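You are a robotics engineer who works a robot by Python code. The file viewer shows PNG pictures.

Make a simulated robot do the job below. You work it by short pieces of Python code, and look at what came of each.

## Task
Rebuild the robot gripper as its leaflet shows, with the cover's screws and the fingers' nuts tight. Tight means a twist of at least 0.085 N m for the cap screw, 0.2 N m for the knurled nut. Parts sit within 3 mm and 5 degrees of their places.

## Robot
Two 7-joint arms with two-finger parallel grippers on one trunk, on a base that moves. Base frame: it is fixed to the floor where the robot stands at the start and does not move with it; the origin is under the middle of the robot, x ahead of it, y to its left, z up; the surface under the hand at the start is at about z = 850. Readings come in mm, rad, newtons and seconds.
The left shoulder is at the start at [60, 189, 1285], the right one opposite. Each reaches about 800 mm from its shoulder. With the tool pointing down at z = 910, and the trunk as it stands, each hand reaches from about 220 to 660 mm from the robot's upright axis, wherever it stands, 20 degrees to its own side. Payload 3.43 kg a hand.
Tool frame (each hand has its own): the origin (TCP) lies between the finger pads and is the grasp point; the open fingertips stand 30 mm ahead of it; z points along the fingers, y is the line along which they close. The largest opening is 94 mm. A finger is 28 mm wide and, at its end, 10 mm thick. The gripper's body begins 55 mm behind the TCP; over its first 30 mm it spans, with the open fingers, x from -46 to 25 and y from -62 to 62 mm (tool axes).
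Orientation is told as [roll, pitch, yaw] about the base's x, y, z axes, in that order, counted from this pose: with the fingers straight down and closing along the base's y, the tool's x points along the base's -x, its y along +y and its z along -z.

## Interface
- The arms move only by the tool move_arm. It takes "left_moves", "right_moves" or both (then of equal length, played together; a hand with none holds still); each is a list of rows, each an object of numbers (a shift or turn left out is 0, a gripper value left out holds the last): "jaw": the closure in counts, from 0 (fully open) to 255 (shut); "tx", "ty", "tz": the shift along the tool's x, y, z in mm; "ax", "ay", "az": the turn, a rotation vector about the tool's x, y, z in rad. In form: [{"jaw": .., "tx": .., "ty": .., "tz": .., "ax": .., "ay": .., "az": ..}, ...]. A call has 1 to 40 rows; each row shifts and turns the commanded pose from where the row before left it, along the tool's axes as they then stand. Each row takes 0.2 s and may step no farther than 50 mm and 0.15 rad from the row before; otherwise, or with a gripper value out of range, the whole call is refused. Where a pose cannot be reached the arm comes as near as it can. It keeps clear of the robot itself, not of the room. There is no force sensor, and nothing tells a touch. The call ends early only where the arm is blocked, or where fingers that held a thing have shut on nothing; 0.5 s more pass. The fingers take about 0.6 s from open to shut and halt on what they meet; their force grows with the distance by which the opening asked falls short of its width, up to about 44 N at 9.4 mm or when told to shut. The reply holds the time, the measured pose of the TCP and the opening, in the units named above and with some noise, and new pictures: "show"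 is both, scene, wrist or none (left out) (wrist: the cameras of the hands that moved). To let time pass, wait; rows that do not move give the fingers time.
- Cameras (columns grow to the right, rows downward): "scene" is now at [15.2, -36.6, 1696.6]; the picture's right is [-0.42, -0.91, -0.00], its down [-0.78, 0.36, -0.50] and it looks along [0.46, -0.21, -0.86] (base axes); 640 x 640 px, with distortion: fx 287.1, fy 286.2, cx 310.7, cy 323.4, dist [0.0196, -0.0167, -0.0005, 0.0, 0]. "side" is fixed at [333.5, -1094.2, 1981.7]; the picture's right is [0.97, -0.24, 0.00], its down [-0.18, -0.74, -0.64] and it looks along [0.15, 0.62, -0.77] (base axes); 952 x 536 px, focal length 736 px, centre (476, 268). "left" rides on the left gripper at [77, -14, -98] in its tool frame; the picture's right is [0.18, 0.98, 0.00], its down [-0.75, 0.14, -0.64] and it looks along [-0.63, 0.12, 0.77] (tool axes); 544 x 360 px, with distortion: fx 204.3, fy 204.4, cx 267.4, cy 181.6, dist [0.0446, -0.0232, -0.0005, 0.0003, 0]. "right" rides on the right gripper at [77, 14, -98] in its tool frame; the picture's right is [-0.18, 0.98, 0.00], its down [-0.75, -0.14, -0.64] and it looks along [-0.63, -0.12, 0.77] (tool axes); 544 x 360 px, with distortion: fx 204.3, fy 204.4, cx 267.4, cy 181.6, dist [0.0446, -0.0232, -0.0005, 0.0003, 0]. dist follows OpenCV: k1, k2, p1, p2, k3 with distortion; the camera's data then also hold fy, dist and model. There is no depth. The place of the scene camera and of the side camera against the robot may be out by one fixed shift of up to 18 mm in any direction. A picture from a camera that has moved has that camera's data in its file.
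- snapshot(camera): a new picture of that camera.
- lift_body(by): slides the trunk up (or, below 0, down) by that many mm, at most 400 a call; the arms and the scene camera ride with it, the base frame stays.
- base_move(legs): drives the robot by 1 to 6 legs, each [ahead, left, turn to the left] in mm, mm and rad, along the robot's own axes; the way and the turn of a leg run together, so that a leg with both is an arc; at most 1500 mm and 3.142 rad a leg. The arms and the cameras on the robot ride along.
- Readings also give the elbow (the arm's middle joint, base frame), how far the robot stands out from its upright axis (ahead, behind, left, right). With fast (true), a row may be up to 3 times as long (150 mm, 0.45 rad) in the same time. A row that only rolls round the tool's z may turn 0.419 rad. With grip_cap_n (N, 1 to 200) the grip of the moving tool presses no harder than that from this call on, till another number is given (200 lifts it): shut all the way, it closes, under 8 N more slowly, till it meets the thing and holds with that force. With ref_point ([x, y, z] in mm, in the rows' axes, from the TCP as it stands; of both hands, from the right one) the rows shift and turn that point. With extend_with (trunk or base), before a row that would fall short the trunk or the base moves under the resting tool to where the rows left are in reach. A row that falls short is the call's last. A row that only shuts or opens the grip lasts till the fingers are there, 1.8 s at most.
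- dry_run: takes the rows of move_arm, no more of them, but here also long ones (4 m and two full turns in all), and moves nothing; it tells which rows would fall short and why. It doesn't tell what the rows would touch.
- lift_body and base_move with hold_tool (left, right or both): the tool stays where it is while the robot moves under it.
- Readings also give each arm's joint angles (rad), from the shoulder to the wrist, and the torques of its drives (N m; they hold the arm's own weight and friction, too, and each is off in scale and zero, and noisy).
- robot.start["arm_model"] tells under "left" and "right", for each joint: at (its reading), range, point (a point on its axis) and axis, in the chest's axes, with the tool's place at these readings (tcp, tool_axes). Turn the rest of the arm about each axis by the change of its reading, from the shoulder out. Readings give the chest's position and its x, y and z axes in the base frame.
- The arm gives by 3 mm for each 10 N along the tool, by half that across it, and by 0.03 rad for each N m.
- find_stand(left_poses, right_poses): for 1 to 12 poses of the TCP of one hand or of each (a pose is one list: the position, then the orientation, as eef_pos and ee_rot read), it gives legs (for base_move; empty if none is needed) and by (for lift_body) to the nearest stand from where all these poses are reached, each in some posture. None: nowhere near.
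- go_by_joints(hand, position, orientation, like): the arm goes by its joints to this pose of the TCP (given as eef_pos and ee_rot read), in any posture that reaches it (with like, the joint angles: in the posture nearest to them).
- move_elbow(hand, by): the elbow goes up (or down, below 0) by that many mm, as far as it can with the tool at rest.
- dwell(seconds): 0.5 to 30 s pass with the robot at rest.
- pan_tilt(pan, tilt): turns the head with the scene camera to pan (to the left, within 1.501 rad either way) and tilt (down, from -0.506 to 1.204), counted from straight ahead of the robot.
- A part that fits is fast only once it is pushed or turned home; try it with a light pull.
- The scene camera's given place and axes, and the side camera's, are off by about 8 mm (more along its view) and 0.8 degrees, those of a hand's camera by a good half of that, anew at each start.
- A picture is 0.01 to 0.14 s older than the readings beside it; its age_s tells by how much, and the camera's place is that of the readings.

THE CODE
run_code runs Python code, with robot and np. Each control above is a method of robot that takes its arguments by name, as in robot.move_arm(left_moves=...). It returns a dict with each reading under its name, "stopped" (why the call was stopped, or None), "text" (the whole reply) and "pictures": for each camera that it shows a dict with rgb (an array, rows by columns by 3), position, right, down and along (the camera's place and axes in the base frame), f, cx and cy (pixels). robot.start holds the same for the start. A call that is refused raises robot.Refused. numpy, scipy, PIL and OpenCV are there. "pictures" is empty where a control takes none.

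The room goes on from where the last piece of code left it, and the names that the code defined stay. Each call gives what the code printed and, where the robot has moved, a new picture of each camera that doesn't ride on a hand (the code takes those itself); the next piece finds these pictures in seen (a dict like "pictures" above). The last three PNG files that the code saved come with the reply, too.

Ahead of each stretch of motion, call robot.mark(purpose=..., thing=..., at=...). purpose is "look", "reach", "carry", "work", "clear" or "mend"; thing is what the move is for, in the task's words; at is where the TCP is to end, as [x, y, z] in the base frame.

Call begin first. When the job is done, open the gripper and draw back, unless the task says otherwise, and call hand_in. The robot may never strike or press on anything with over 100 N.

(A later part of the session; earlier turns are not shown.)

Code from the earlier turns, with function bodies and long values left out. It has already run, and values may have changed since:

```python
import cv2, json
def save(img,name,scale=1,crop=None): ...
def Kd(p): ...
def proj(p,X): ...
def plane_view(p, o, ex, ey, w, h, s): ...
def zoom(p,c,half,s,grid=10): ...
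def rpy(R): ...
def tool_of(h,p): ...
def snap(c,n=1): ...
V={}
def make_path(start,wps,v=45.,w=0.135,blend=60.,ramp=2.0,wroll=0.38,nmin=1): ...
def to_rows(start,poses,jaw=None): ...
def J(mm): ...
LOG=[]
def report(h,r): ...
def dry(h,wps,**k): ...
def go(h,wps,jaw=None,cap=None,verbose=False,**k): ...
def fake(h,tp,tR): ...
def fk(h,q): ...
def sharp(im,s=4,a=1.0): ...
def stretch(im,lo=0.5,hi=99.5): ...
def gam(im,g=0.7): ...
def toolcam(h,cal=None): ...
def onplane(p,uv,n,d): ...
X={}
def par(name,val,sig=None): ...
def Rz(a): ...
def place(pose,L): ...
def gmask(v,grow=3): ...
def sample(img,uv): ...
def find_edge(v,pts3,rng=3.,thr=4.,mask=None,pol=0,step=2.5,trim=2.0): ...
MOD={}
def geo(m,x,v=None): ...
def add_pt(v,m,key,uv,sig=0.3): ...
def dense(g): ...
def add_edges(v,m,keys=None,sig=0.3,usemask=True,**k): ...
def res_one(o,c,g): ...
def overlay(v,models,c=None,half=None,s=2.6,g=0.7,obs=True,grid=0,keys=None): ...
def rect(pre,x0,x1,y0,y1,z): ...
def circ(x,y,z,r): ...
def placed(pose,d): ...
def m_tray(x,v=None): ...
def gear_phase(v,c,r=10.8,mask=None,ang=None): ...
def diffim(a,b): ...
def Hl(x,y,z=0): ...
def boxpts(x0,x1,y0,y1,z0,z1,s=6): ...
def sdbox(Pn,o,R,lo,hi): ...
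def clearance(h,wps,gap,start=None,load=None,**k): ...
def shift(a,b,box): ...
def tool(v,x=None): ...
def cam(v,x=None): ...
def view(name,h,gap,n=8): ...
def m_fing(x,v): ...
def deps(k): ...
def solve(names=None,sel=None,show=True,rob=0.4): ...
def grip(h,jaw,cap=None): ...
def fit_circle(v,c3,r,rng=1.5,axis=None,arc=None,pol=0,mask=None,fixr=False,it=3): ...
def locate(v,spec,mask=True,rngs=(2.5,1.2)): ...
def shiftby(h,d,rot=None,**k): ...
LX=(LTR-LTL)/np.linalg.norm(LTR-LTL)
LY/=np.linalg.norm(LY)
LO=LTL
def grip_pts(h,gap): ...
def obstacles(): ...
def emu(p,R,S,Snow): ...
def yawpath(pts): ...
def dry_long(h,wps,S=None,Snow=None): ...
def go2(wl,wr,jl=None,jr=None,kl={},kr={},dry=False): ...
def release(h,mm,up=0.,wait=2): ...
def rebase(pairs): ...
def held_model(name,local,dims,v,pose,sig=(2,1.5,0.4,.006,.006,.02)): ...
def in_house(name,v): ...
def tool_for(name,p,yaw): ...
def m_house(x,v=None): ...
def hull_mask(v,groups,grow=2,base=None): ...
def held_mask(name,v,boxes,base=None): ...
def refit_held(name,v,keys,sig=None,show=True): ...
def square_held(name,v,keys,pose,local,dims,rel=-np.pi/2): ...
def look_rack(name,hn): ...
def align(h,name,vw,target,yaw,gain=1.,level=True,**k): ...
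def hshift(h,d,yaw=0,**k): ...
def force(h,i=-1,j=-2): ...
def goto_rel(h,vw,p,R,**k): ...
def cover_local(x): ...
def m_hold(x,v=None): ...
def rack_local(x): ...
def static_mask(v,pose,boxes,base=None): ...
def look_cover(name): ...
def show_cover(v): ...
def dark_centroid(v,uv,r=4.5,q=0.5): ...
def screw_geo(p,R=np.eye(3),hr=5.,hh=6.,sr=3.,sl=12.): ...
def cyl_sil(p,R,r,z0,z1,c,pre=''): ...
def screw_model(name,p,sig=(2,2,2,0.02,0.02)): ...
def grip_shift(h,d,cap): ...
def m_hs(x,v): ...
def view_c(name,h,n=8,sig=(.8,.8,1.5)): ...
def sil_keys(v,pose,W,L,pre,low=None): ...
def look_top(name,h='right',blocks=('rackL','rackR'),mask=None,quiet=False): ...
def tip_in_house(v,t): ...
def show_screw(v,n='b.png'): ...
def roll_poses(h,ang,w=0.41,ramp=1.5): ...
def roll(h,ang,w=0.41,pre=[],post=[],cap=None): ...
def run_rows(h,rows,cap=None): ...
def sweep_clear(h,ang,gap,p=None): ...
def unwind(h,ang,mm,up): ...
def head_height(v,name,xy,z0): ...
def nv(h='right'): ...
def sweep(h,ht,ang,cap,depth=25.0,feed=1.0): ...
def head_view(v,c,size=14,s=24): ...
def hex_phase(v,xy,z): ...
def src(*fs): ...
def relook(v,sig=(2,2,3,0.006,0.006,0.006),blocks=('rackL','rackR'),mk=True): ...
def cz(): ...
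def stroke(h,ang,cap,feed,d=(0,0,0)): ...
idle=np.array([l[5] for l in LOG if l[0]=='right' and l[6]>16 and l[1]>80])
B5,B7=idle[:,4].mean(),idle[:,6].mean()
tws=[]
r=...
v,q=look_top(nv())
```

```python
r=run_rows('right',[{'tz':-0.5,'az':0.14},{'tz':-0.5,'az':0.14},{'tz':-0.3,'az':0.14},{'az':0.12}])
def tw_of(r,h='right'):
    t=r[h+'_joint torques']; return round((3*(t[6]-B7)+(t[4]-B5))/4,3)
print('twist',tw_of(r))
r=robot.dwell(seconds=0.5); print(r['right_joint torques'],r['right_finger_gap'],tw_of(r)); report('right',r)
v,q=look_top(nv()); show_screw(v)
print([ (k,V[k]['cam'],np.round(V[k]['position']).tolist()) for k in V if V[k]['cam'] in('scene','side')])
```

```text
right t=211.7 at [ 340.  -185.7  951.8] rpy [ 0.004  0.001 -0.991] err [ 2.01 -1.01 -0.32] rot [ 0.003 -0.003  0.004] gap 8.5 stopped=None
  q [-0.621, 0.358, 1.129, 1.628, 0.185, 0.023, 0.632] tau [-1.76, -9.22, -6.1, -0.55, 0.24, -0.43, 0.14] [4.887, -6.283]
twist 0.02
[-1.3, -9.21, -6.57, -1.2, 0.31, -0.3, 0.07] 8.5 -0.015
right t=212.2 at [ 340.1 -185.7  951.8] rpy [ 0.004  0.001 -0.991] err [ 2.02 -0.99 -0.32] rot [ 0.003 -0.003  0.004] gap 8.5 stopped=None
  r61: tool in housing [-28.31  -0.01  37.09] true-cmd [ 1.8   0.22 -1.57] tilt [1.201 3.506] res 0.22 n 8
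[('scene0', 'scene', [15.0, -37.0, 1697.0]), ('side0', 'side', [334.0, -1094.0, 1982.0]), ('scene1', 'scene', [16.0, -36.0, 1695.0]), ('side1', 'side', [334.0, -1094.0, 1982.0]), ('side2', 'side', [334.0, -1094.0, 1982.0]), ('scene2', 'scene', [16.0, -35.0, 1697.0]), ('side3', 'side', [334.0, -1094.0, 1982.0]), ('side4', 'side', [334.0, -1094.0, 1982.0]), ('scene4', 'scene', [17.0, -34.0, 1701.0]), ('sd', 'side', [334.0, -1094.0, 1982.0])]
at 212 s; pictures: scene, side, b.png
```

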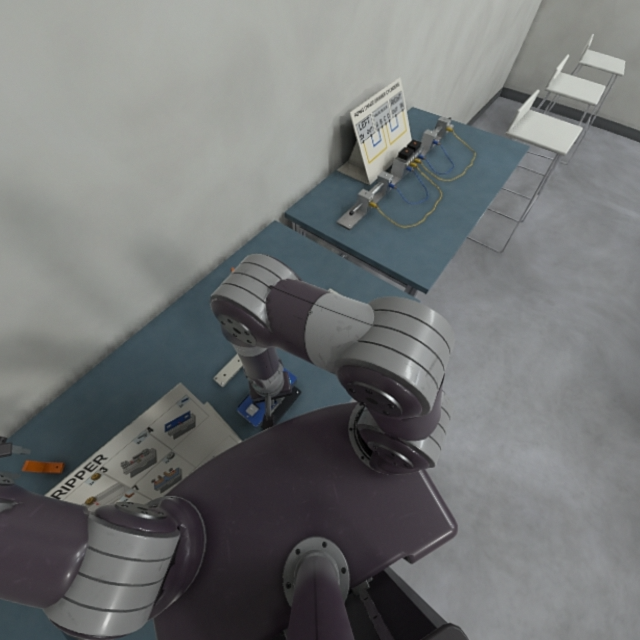

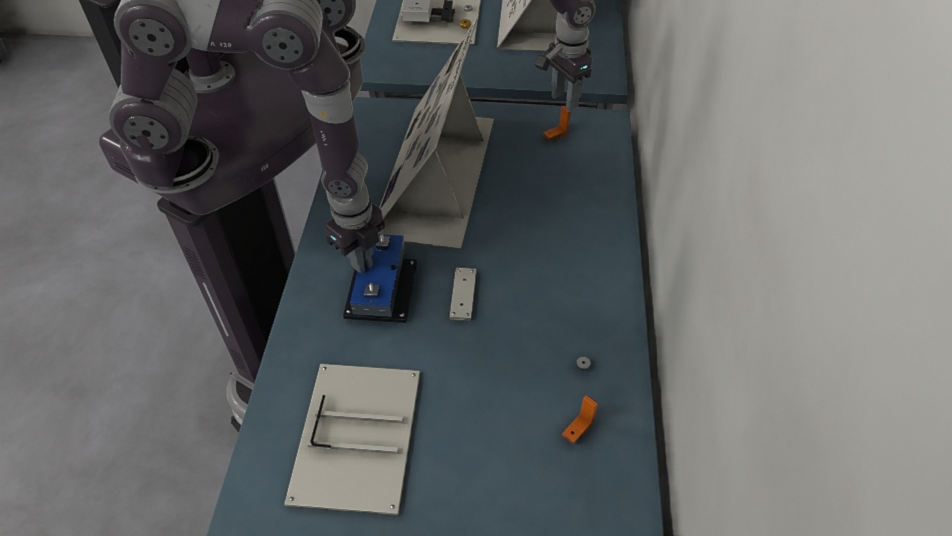

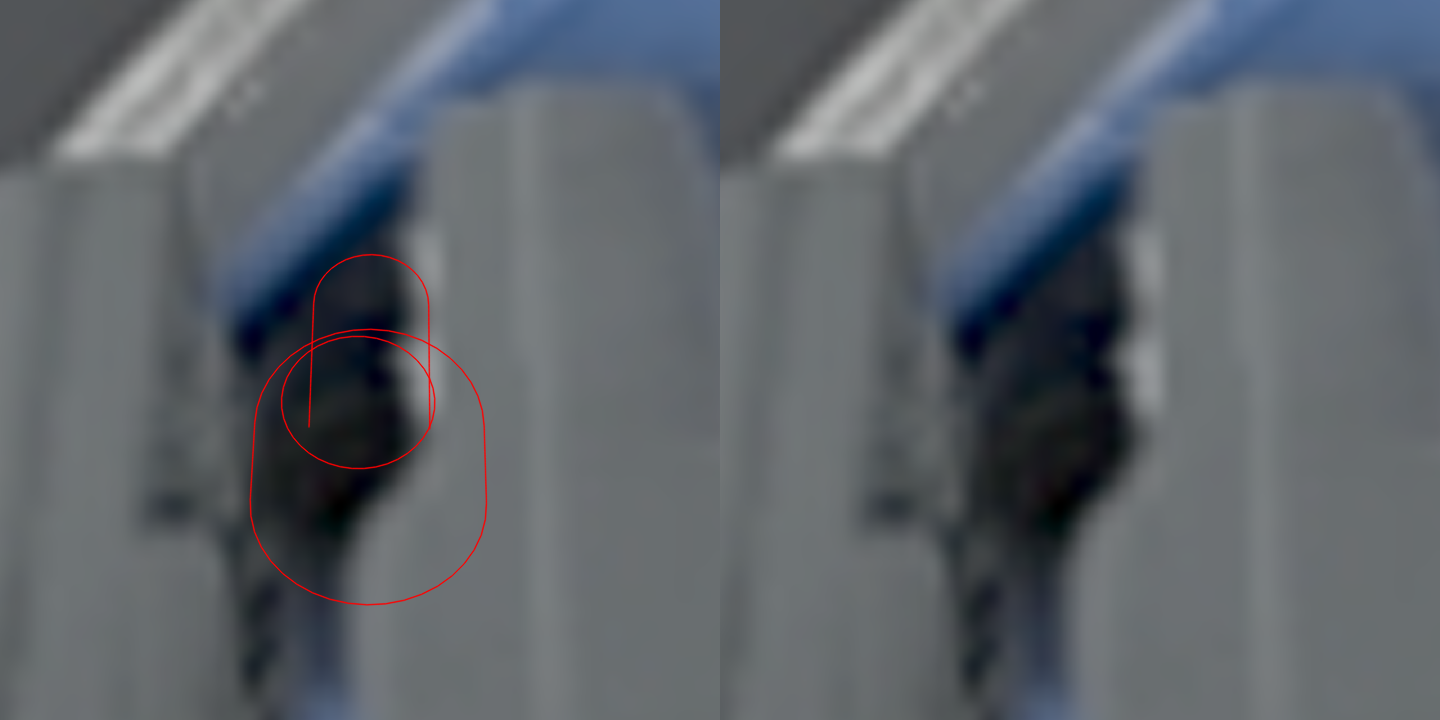

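```python
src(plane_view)
print([(k,np.round(V[k]['position']).astype(int).tolist(),round(rpy(V[k]['tR'])[2],2)) for k in V if 'tR' in V[k]])
# best leaflet views
ims=[]
for k in ('scene0','left0','lf1'):
    ims.append(plane_view(cam(k),LO+LY*303 if LY[2]>0 else LO,LX,-LY if LY[2]>0 else LY,425,303,2.2))
save(np.vstack([np.hstack(ims[:2]),np.hstack([ims[2],ims[2]*0])]),'a.png')
r_=robot.snapshot(camera='left'); 
vl=view_c(nv('left'),'left'); save(zoom(gam(V[vl]['rgb'],0.8),(267,130),(110,100),6,0),'b.png'); print(vl)
```

```text
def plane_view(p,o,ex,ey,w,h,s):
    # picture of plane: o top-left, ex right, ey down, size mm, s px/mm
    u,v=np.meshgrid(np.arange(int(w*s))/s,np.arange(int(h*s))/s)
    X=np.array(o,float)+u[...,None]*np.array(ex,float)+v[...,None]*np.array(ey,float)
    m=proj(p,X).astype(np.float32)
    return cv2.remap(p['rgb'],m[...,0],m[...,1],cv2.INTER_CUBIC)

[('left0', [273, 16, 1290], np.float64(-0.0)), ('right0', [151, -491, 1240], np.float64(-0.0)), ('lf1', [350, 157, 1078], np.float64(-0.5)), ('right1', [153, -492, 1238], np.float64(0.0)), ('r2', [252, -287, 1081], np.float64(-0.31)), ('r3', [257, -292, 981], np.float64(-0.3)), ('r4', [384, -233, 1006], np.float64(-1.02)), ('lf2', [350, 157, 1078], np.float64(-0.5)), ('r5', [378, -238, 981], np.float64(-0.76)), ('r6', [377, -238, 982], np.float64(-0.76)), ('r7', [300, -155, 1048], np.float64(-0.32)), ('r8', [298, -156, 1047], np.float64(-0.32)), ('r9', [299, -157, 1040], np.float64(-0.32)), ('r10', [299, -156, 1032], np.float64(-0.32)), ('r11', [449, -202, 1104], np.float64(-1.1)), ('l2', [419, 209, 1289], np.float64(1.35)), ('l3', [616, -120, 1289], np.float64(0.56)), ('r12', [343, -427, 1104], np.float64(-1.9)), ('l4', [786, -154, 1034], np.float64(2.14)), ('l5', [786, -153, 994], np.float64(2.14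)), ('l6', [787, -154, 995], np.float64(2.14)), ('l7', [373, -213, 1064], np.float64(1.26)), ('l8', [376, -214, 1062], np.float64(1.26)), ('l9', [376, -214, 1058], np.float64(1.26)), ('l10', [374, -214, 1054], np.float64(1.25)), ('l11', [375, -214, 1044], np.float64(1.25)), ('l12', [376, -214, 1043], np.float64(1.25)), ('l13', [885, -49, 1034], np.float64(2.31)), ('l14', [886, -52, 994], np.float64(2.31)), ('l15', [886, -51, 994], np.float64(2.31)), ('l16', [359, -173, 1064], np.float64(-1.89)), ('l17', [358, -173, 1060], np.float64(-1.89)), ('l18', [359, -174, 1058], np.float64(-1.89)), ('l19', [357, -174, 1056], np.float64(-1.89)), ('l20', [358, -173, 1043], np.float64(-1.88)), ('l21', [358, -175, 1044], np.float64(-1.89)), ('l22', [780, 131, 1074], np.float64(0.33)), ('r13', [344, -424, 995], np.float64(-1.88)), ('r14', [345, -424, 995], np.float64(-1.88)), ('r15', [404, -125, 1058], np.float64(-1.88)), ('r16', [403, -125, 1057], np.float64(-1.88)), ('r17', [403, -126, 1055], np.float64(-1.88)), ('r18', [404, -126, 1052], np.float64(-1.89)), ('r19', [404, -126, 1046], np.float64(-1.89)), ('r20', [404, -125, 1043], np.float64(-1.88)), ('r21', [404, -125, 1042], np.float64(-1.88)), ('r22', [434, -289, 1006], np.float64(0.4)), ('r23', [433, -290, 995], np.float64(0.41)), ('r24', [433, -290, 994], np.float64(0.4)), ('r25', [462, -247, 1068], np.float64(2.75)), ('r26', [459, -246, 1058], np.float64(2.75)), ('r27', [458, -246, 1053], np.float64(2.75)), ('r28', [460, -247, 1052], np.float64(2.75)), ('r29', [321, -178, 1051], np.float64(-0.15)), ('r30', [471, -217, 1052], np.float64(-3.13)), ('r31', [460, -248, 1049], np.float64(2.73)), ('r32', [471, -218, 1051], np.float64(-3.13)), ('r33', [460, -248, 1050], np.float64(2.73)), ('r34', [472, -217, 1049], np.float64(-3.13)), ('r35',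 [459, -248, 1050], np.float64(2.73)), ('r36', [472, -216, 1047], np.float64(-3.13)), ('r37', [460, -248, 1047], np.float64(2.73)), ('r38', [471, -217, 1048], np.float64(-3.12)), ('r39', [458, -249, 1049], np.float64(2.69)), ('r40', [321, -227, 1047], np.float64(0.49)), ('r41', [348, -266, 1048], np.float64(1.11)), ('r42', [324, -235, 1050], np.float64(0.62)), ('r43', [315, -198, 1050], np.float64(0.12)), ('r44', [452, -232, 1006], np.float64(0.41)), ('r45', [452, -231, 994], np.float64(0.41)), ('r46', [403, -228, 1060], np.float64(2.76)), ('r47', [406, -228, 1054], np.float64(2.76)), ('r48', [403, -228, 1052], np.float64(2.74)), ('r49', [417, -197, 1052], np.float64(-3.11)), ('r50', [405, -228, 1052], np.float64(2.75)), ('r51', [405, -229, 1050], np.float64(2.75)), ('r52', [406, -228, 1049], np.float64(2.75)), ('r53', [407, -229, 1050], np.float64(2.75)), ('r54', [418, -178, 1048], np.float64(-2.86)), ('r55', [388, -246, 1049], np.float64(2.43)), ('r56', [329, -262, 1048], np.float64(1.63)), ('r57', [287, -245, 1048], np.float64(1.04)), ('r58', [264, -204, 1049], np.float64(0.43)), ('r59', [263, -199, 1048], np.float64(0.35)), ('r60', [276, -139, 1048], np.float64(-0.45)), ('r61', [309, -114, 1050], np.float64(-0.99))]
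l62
at 212 s; pictures: a.png, b.png
```

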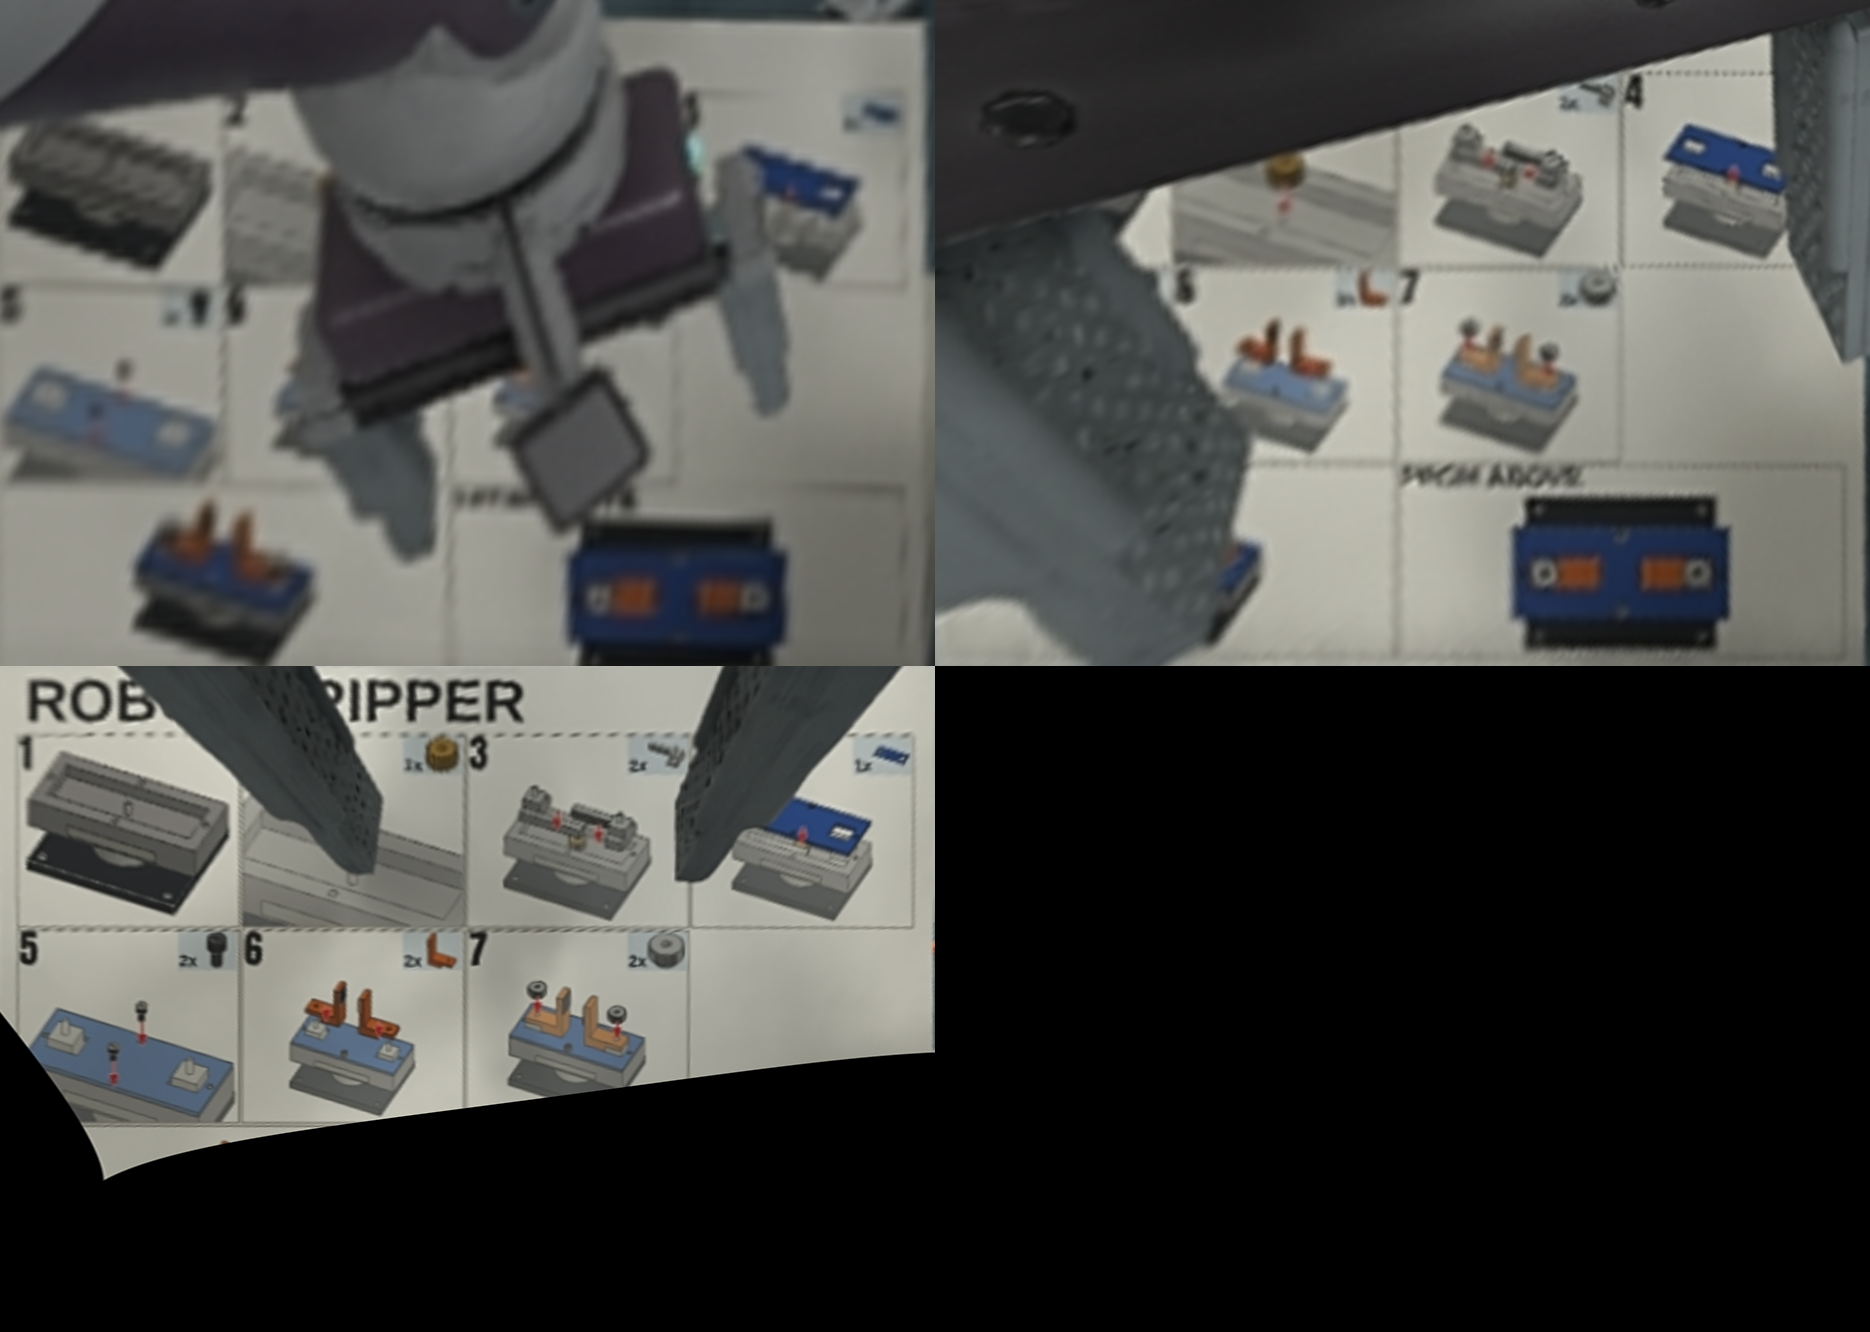

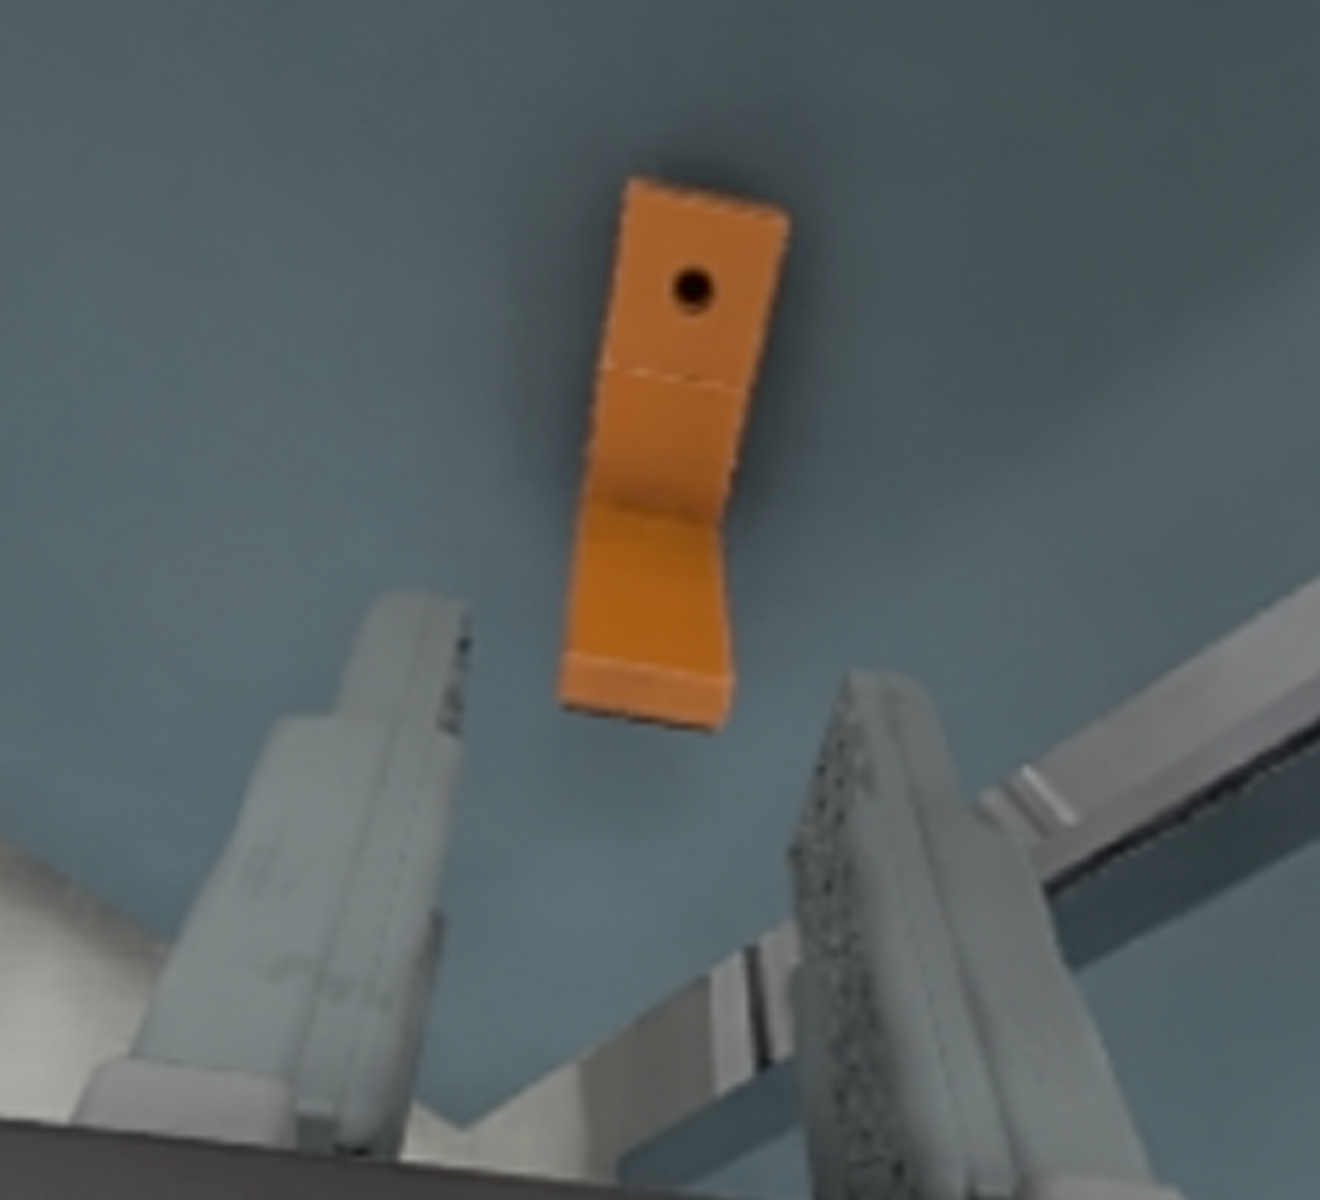

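```python
par('Od',[12,12,37,45,50,7,16,13,3.3],[2,2,3,3,4,3,3,2,0.5])   # back, halfwidth, u0,u1,hU,t1,t2,step,rh
def ofing_local(x):
    a,w,u0,u1,hU,t1,t2,s,rh=x['Od']; A=np.array
    d={'fB':A([[-a,-w,0],[-a,w,0]]),'fL':A([[-a,w,0],[u0,w,0]]),'fR':A([[-a,-w,0],[u0,-w,0]]),'root':A([[u0,-w,0],[u0,w,0]]),
       'uL':A([[u0,w,0],[u0,w,hU]]),'uR':A([[u0,-w,0],[u0,-w,hU]]),'tN':A([[u0,-w,hU],[u0,w,hU]]),'tF':A([[u1,-w,hU],[u1,w,hU]]),
       'tL':A([[u0,w,hU],[u1,w,hU]]),'tR':A([[u0,-w,hU],[u1,-w,hU]]),'vL':A([[u1,w,-t2],[u1,w,hU]]),'vR':A([[u1,-w,-t2],[u1,-w,hU]]),
       'lB':A([[-a,-w,-t1],[-a,w,-t1]]),'lL':A([[-a,w,-t1],[s,w,-t1]]),'lR':A([[-a,-w,-t1],[s,-w,-t1]]),
       'mL':A([[s,w,-t2],[u1,w,-t2]]),'mR':A([[s,-w,-t2],[u1,-w,-t2]]),'mF':A([[u1,-w,-t2],[u1,w,-t2]]),'sL':A([[s,w,-t1],[s,w,-t2]]),'sR':A([[s,-w,-t1],[s,-w,-t2]]),
       'hole':circ(0,0,0,rh),'c':np.zeros(3)}
    return d
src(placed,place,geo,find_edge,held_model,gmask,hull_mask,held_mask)
for n,p in (('OA',[820.7,160,866,0.33,0,0]),('OB',[629,-581,866,np.radians(34),0,0])):
    par(n,p,[8,8,4,0.2,0.003,0.003]); MOD[n]=((lambda x,n=n: placed(x[n],ofing_local(x))),[n,'Od'])
def best_views(p,n=12):
    out=[]
    for k in V:
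        c=cam(k); uv=proj(c,p); H,W=c['rgb'].shape[:2]
        if 10<uv[0]<W-10 and 10<uv[1]<H-10:
            if 'tR' in V[k]:
                try:
                    if gmask(k)[int(uv[1]),int(uv[0])]: continue
                except Exception as e: pass
            z=(np.array(p)-c['position'])@c['along']; out.append((round(Kd(c)[0][0,0]/z,2),k,np.round(c['position']-p).astype(int).tolist()))
    return sorted(out,reverse=True)[:n]
print(best_views(np.array([840,167,875.]),25)); print(best_views(np.array([645,-570,875.]),25))
```

```text
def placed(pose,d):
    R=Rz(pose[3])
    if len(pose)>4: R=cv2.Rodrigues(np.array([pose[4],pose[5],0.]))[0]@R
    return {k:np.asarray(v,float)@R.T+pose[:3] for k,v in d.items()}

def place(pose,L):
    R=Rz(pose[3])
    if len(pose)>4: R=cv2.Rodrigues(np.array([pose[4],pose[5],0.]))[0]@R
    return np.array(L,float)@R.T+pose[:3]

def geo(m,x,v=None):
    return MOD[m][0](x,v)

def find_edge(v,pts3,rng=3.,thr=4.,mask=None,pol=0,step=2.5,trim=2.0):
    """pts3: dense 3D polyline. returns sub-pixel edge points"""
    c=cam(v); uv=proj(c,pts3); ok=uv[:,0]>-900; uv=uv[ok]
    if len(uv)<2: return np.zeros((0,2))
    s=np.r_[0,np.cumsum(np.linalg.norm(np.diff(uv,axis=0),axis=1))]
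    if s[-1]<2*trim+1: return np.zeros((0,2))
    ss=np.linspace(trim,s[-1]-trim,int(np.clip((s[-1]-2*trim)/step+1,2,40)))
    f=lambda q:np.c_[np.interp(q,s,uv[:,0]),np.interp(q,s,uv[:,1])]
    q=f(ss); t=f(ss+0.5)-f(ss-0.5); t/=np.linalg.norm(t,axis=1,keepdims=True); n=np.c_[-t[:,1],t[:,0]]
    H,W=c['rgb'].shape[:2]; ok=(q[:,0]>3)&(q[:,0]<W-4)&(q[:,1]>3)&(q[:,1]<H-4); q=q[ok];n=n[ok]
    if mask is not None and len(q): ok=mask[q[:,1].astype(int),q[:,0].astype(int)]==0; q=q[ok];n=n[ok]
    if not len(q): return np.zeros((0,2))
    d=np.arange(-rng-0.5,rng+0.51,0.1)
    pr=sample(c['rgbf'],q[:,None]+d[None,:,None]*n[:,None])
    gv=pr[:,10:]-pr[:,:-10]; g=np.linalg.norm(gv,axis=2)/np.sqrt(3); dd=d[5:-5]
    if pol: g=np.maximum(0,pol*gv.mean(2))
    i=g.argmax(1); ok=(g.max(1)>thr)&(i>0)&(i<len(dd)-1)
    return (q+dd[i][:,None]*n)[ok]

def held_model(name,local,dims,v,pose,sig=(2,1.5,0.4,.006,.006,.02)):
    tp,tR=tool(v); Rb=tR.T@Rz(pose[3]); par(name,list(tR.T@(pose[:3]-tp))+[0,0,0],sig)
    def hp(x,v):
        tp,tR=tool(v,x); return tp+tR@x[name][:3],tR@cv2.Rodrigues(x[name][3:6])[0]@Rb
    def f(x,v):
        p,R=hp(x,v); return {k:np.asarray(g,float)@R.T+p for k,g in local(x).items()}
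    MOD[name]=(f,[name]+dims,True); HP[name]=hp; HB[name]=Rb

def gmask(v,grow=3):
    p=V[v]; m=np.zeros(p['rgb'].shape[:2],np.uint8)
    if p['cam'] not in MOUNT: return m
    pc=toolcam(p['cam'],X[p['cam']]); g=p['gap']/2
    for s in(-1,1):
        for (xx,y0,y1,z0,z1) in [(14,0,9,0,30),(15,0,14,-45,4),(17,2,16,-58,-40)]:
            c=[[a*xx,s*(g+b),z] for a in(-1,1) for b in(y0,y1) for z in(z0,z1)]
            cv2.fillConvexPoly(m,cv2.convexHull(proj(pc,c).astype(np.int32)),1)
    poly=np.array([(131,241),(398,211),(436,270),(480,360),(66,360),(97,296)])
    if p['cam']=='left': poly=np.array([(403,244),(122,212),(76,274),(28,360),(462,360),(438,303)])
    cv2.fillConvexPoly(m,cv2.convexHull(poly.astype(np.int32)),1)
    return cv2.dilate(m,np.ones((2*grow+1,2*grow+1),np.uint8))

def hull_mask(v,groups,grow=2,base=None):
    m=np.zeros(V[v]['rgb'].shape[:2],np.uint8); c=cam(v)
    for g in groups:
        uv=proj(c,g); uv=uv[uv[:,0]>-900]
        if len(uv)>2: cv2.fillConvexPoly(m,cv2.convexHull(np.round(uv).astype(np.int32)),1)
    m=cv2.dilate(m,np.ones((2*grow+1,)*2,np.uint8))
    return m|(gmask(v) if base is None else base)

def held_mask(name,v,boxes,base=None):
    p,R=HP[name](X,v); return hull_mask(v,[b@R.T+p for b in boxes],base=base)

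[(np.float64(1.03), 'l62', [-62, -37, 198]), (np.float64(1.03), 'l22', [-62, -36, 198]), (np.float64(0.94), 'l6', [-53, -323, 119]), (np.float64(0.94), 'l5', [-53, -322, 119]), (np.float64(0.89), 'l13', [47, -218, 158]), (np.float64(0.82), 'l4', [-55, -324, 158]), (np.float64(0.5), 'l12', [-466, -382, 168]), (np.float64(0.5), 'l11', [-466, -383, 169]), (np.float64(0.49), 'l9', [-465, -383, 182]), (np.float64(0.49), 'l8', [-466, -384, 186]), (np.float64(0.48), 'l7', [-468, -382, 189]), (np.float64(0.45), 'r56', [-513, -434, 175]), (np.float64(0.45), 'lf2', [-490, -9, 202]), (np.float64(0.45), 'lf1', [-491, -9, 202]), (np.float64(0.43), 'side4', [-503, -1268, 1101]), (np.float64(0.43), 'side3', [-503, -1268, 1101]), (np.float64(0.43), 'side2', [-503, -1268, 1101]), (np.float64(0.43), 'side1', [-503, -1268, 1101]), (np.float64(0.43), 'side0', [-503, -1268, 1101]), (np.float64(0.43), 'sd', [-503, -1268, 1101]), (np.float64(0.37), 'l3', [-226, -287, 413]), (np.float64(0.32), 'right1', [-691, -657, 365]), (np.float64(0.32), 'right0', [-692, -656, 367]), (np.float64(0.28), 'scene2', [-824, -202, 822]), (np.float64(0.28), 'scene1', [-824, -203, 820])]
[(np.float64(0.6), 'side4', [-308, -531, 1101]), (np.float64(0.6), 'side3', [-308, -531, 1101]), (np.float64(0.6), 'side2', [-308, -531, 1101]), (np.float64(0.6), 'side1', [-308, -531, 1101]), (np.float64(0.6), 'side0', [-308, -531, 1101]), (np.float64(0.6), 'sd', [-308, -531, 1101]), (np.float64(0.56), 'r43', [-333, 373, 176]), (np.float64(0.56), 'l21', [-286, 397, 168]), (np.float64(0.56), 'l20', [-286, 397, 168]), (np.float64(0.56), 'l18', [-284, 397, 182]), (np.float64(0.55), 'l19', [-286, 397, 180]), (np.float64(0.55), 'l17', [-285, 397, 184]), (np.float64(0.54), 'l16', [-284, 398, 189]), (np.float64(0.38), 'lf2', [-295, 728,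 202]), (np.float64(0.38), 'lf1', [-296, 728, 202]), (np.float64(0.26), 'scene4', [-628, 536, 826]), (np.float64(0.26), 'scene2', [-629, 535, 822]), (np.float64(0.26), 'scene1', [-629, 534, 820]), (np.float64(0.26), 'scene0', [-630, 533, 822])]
at 212 s; pictures: none, as the robot has not moved
```

```python
def tiles(items,size=440,cols=4,g=0.7,keys=None,plain=False,ext=48,obs=True):
    ims=[]
    for k,m,p in items:
        c=cam(k); z=(np.array(p)-c['position'])@c['along']; s0=Kd(c)[0][0,0]/z; half=ext*s0*1.15
        im=overlay(k,[] if plain else ([m] if isinstance(m,str) else m),np.array(p,float),half,size/2/half,g=g,keys=keys,obs=obs); im=cv2.resize(im,(size,size)); cv2.putText(im,k,(5,15),0,0.5,(255,255,0),1); ims.append(im)
    while len(ims)%cols: ims.append(ims[0]*0)
    return np.vstack([np.hstack(ims[i:i+cols]) for i in range(0,len(ims),cols)])
pa=place(X['OA'],[18,0,15]); pb=place(X['OB'],[18,0,15])
items=[(k,'OA',pa) for k in('l62','l5','l13','l4','sd','l3')]+[(k,'OB',pb) for k in('sd','r43','l21','l16','r59','r60')]
save(tiles(items,plain=True),'a.png'); save(tiles(items),'b.png')
```

```text
Traceback (most recent call last):
  File "code102", line 6, in tiles
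    im=overlay(k,[] if plain else ([m] if isinstance(m,str) else m),np.array(p,float),half,size/2/half,g=g,keys=keys,obs=obs); im=cv2.resize(im,(size,size)); cv2.putText(im,k,(5,15),0,0.5,(255,255,0),1); ims.append(im)
  File "code14", line 134, in overlay
    for key,gg in geo(m,X,v).items():
                  ~~~^^^^^^^
  File "code14", line 59, in geo
    return MOD[m][0](x,v)
           ~~~~~~~~~^^^^^
  File "code101", line 14, in <lambda>
    par(n,p,[8,8,4,0.2,0.003,0.003]); MOD[n]=((lambda x,n=n: placed(x[n],ofing_local(x))),[n,'Od'])
                                                                    ~^^^
KeyError: 'l62'
at 212 s; pictures: a.png
```

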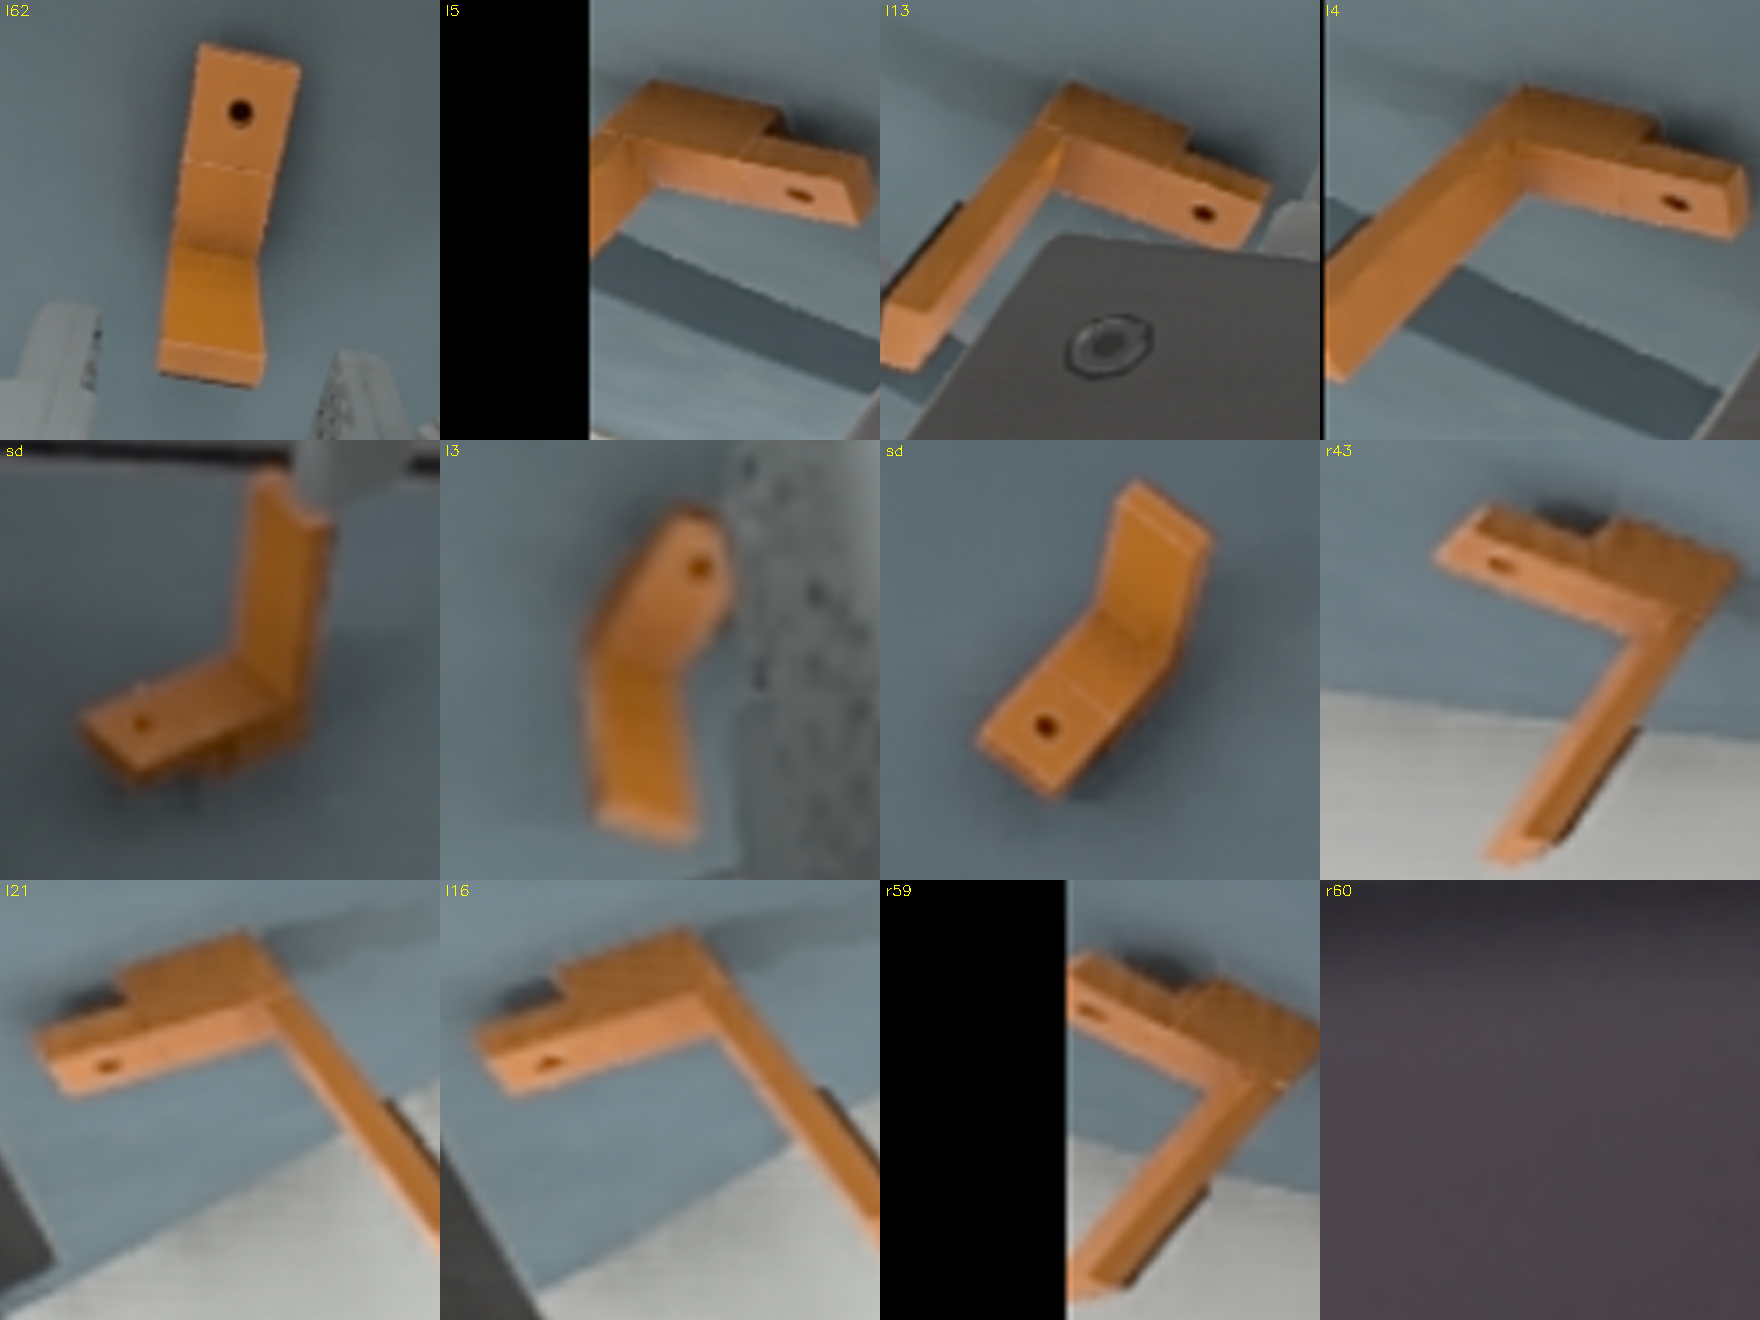

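```python
for n in ('OA','OB'): MOD[n]=((lambda x,v,n=n: placed(x[n],ofing_local(x))),[n,'Od'])
save(tiles(items),'b.png')
```

```text
at 212 s; pictures: b.png
```

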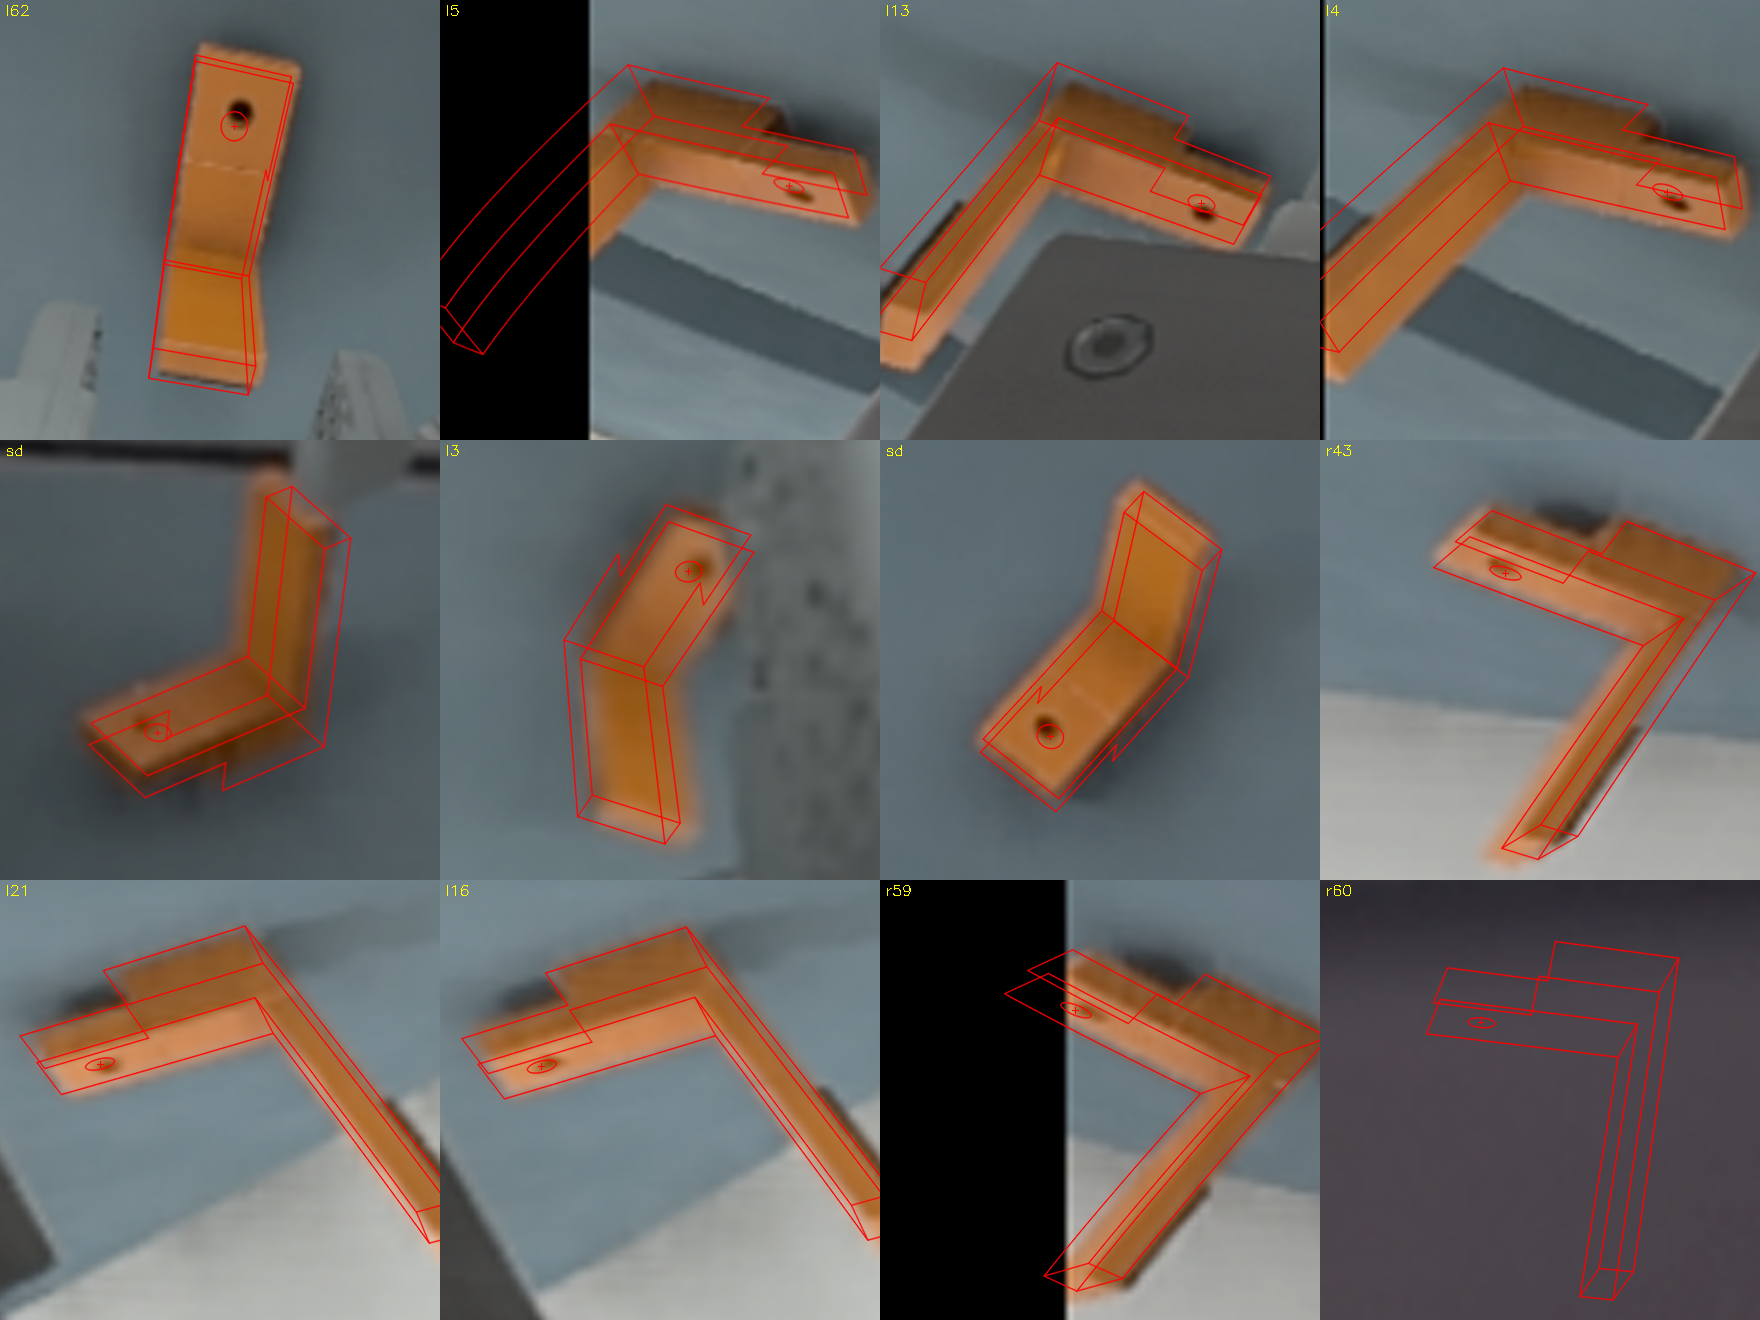

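```python
def tile_uv(k,p,px,py,size=440,ext=48):
    c=cam(k); z=(np.array(p)-c['position'])@c['along']; s0=Kd(c)[0][0,0]/z; half=ext*s0*1.15
    return proj(c,p)+(np.array([px,py])/size*2-1)*half
for k,m,p,(px,py) in [('l62','OA',pa,(240,112)),('l5','OA',pa,(360,195)),('l13','OA',pa,(323,213)),('l4','OA',pa,(355,204)),('sd','OA',pa,(143,283)),('sd','OB',pb,(166,286)),('r43','OB',pb,(180,126)),('l21','OB',pb,(107,186))]:
    uv=tile_uv(k,p,px,py); add_pt(k,m,'c',uv,0.3 if k[0]=='l' and m=='OA' else 1.0)
X['Od'][:]=[12,12,35,43,52,8,16,12.5,2.8]
solve(['OA','OB','e_l62'])
SP={('l62','OA'):['lB','fL','fR','uL','uR','tN','tF','tL','tR','hole'],('l5','OA'):['mR','lR','fL','uL','vR','lB'],('l4','OA'):['mR','lR','fL','uL','vR','lB'],('l13','OA'):['mR','lR','fL','uL','vR','fB','tL','tR','sR'],
    ('sd','OA'):['fL','uL','mR','lR','lB'],('sd','OB'):['fL','uL','tL','tF','vR','lB','lR'],('r43','OB'):['mL','lL','vL','fR','uR','tR'],('l21','OB'):['mL','lL','vL','fR','uR']}
for rg in (3,2,1.2):
    for (k,m),keys in SP.items(): add_edges(k,m,keys,rng=rg,sig=0.3 if k[0]=='l' and m=='OA' else 1.0,usemask=(k!='sd'))
    solve(['OA','OB','Od','e_l62'],show=(rg==1.2))
save(tiles(items[:9]),'b.png')
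```

```text
OA [817.7213 161.0143 867.2832   0.33     0.       0.    ] +- [0.228 0.74  0.426 0.2   0.003 0.003]
OB [ 628.1328 -579.3797  867.3664    0.5934    0.        0.    ] +- [1.208 1.331 1.116 0.2   0.003 0.003]
e_l62 [ 1.1821 -0.4251  1.0602  0.0004 -0.0002 -0.0001] +- [0.416 0.661 1.409 0.001 0.001 0.001]
median |res| {'l62': 0.12, 'l5': 0.46, 'l13': 0.52, 'l4': 0.27, 'sd': 0.31, 'r43': 1.0, 'l21': 0.35}
bad [(('l13', 'OA', 'c'), 0.52), (('r43', 'OB', 'c'), 1.0)]
OA [817.5079 162.94   866.3024   0.3338  -0.       0.0008] +- [0.153 0.328 0.202 0.004 0.002 0.002]
OB [ 628.3382 -578.7929  867.4604    0.5957    0.0001   -0.0001] +- [0.587 0.656 0.515 0.025 0.003 0.003]
Od [11.4727 12.0041 35.4831 43.0675 53.9836  7.8723 16.2634 12.0106  2.9553] +- [0.191 0.078 0.214 0.193 0.197 0.199 0.207 0.294 0.125]
e_l62 [ 0.7551  1.2337  1.0364  0.0011  0.0002 -0.0003] +- [0.277 0.346 0.634 0.001 0.001 0.001]
median |res| {'l62': 0.17, 'l5': 0.11, 'l13': 0.09, 'l4': 0.11, 'sd': 0.15, 'r43': 0.92, 'l21': 0.28}
bad [(('r43', 'OB', 'c'), 1.23), (('sd', 'OA', 'uL'), 0.55), (('sd', 'OB', 'lR'), -0.59), (('r43', 'OB', 'fR'), -1.0), (('r43', 'OB', 'uR'), -1.07), (('r43', 'OB', 'lL'), -0.93), (('r43', 'OB', 'mL'), -0.89), (('l21', 'OB', 'vL'), -0.54)]
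at 212 s; pictures: b.png
```

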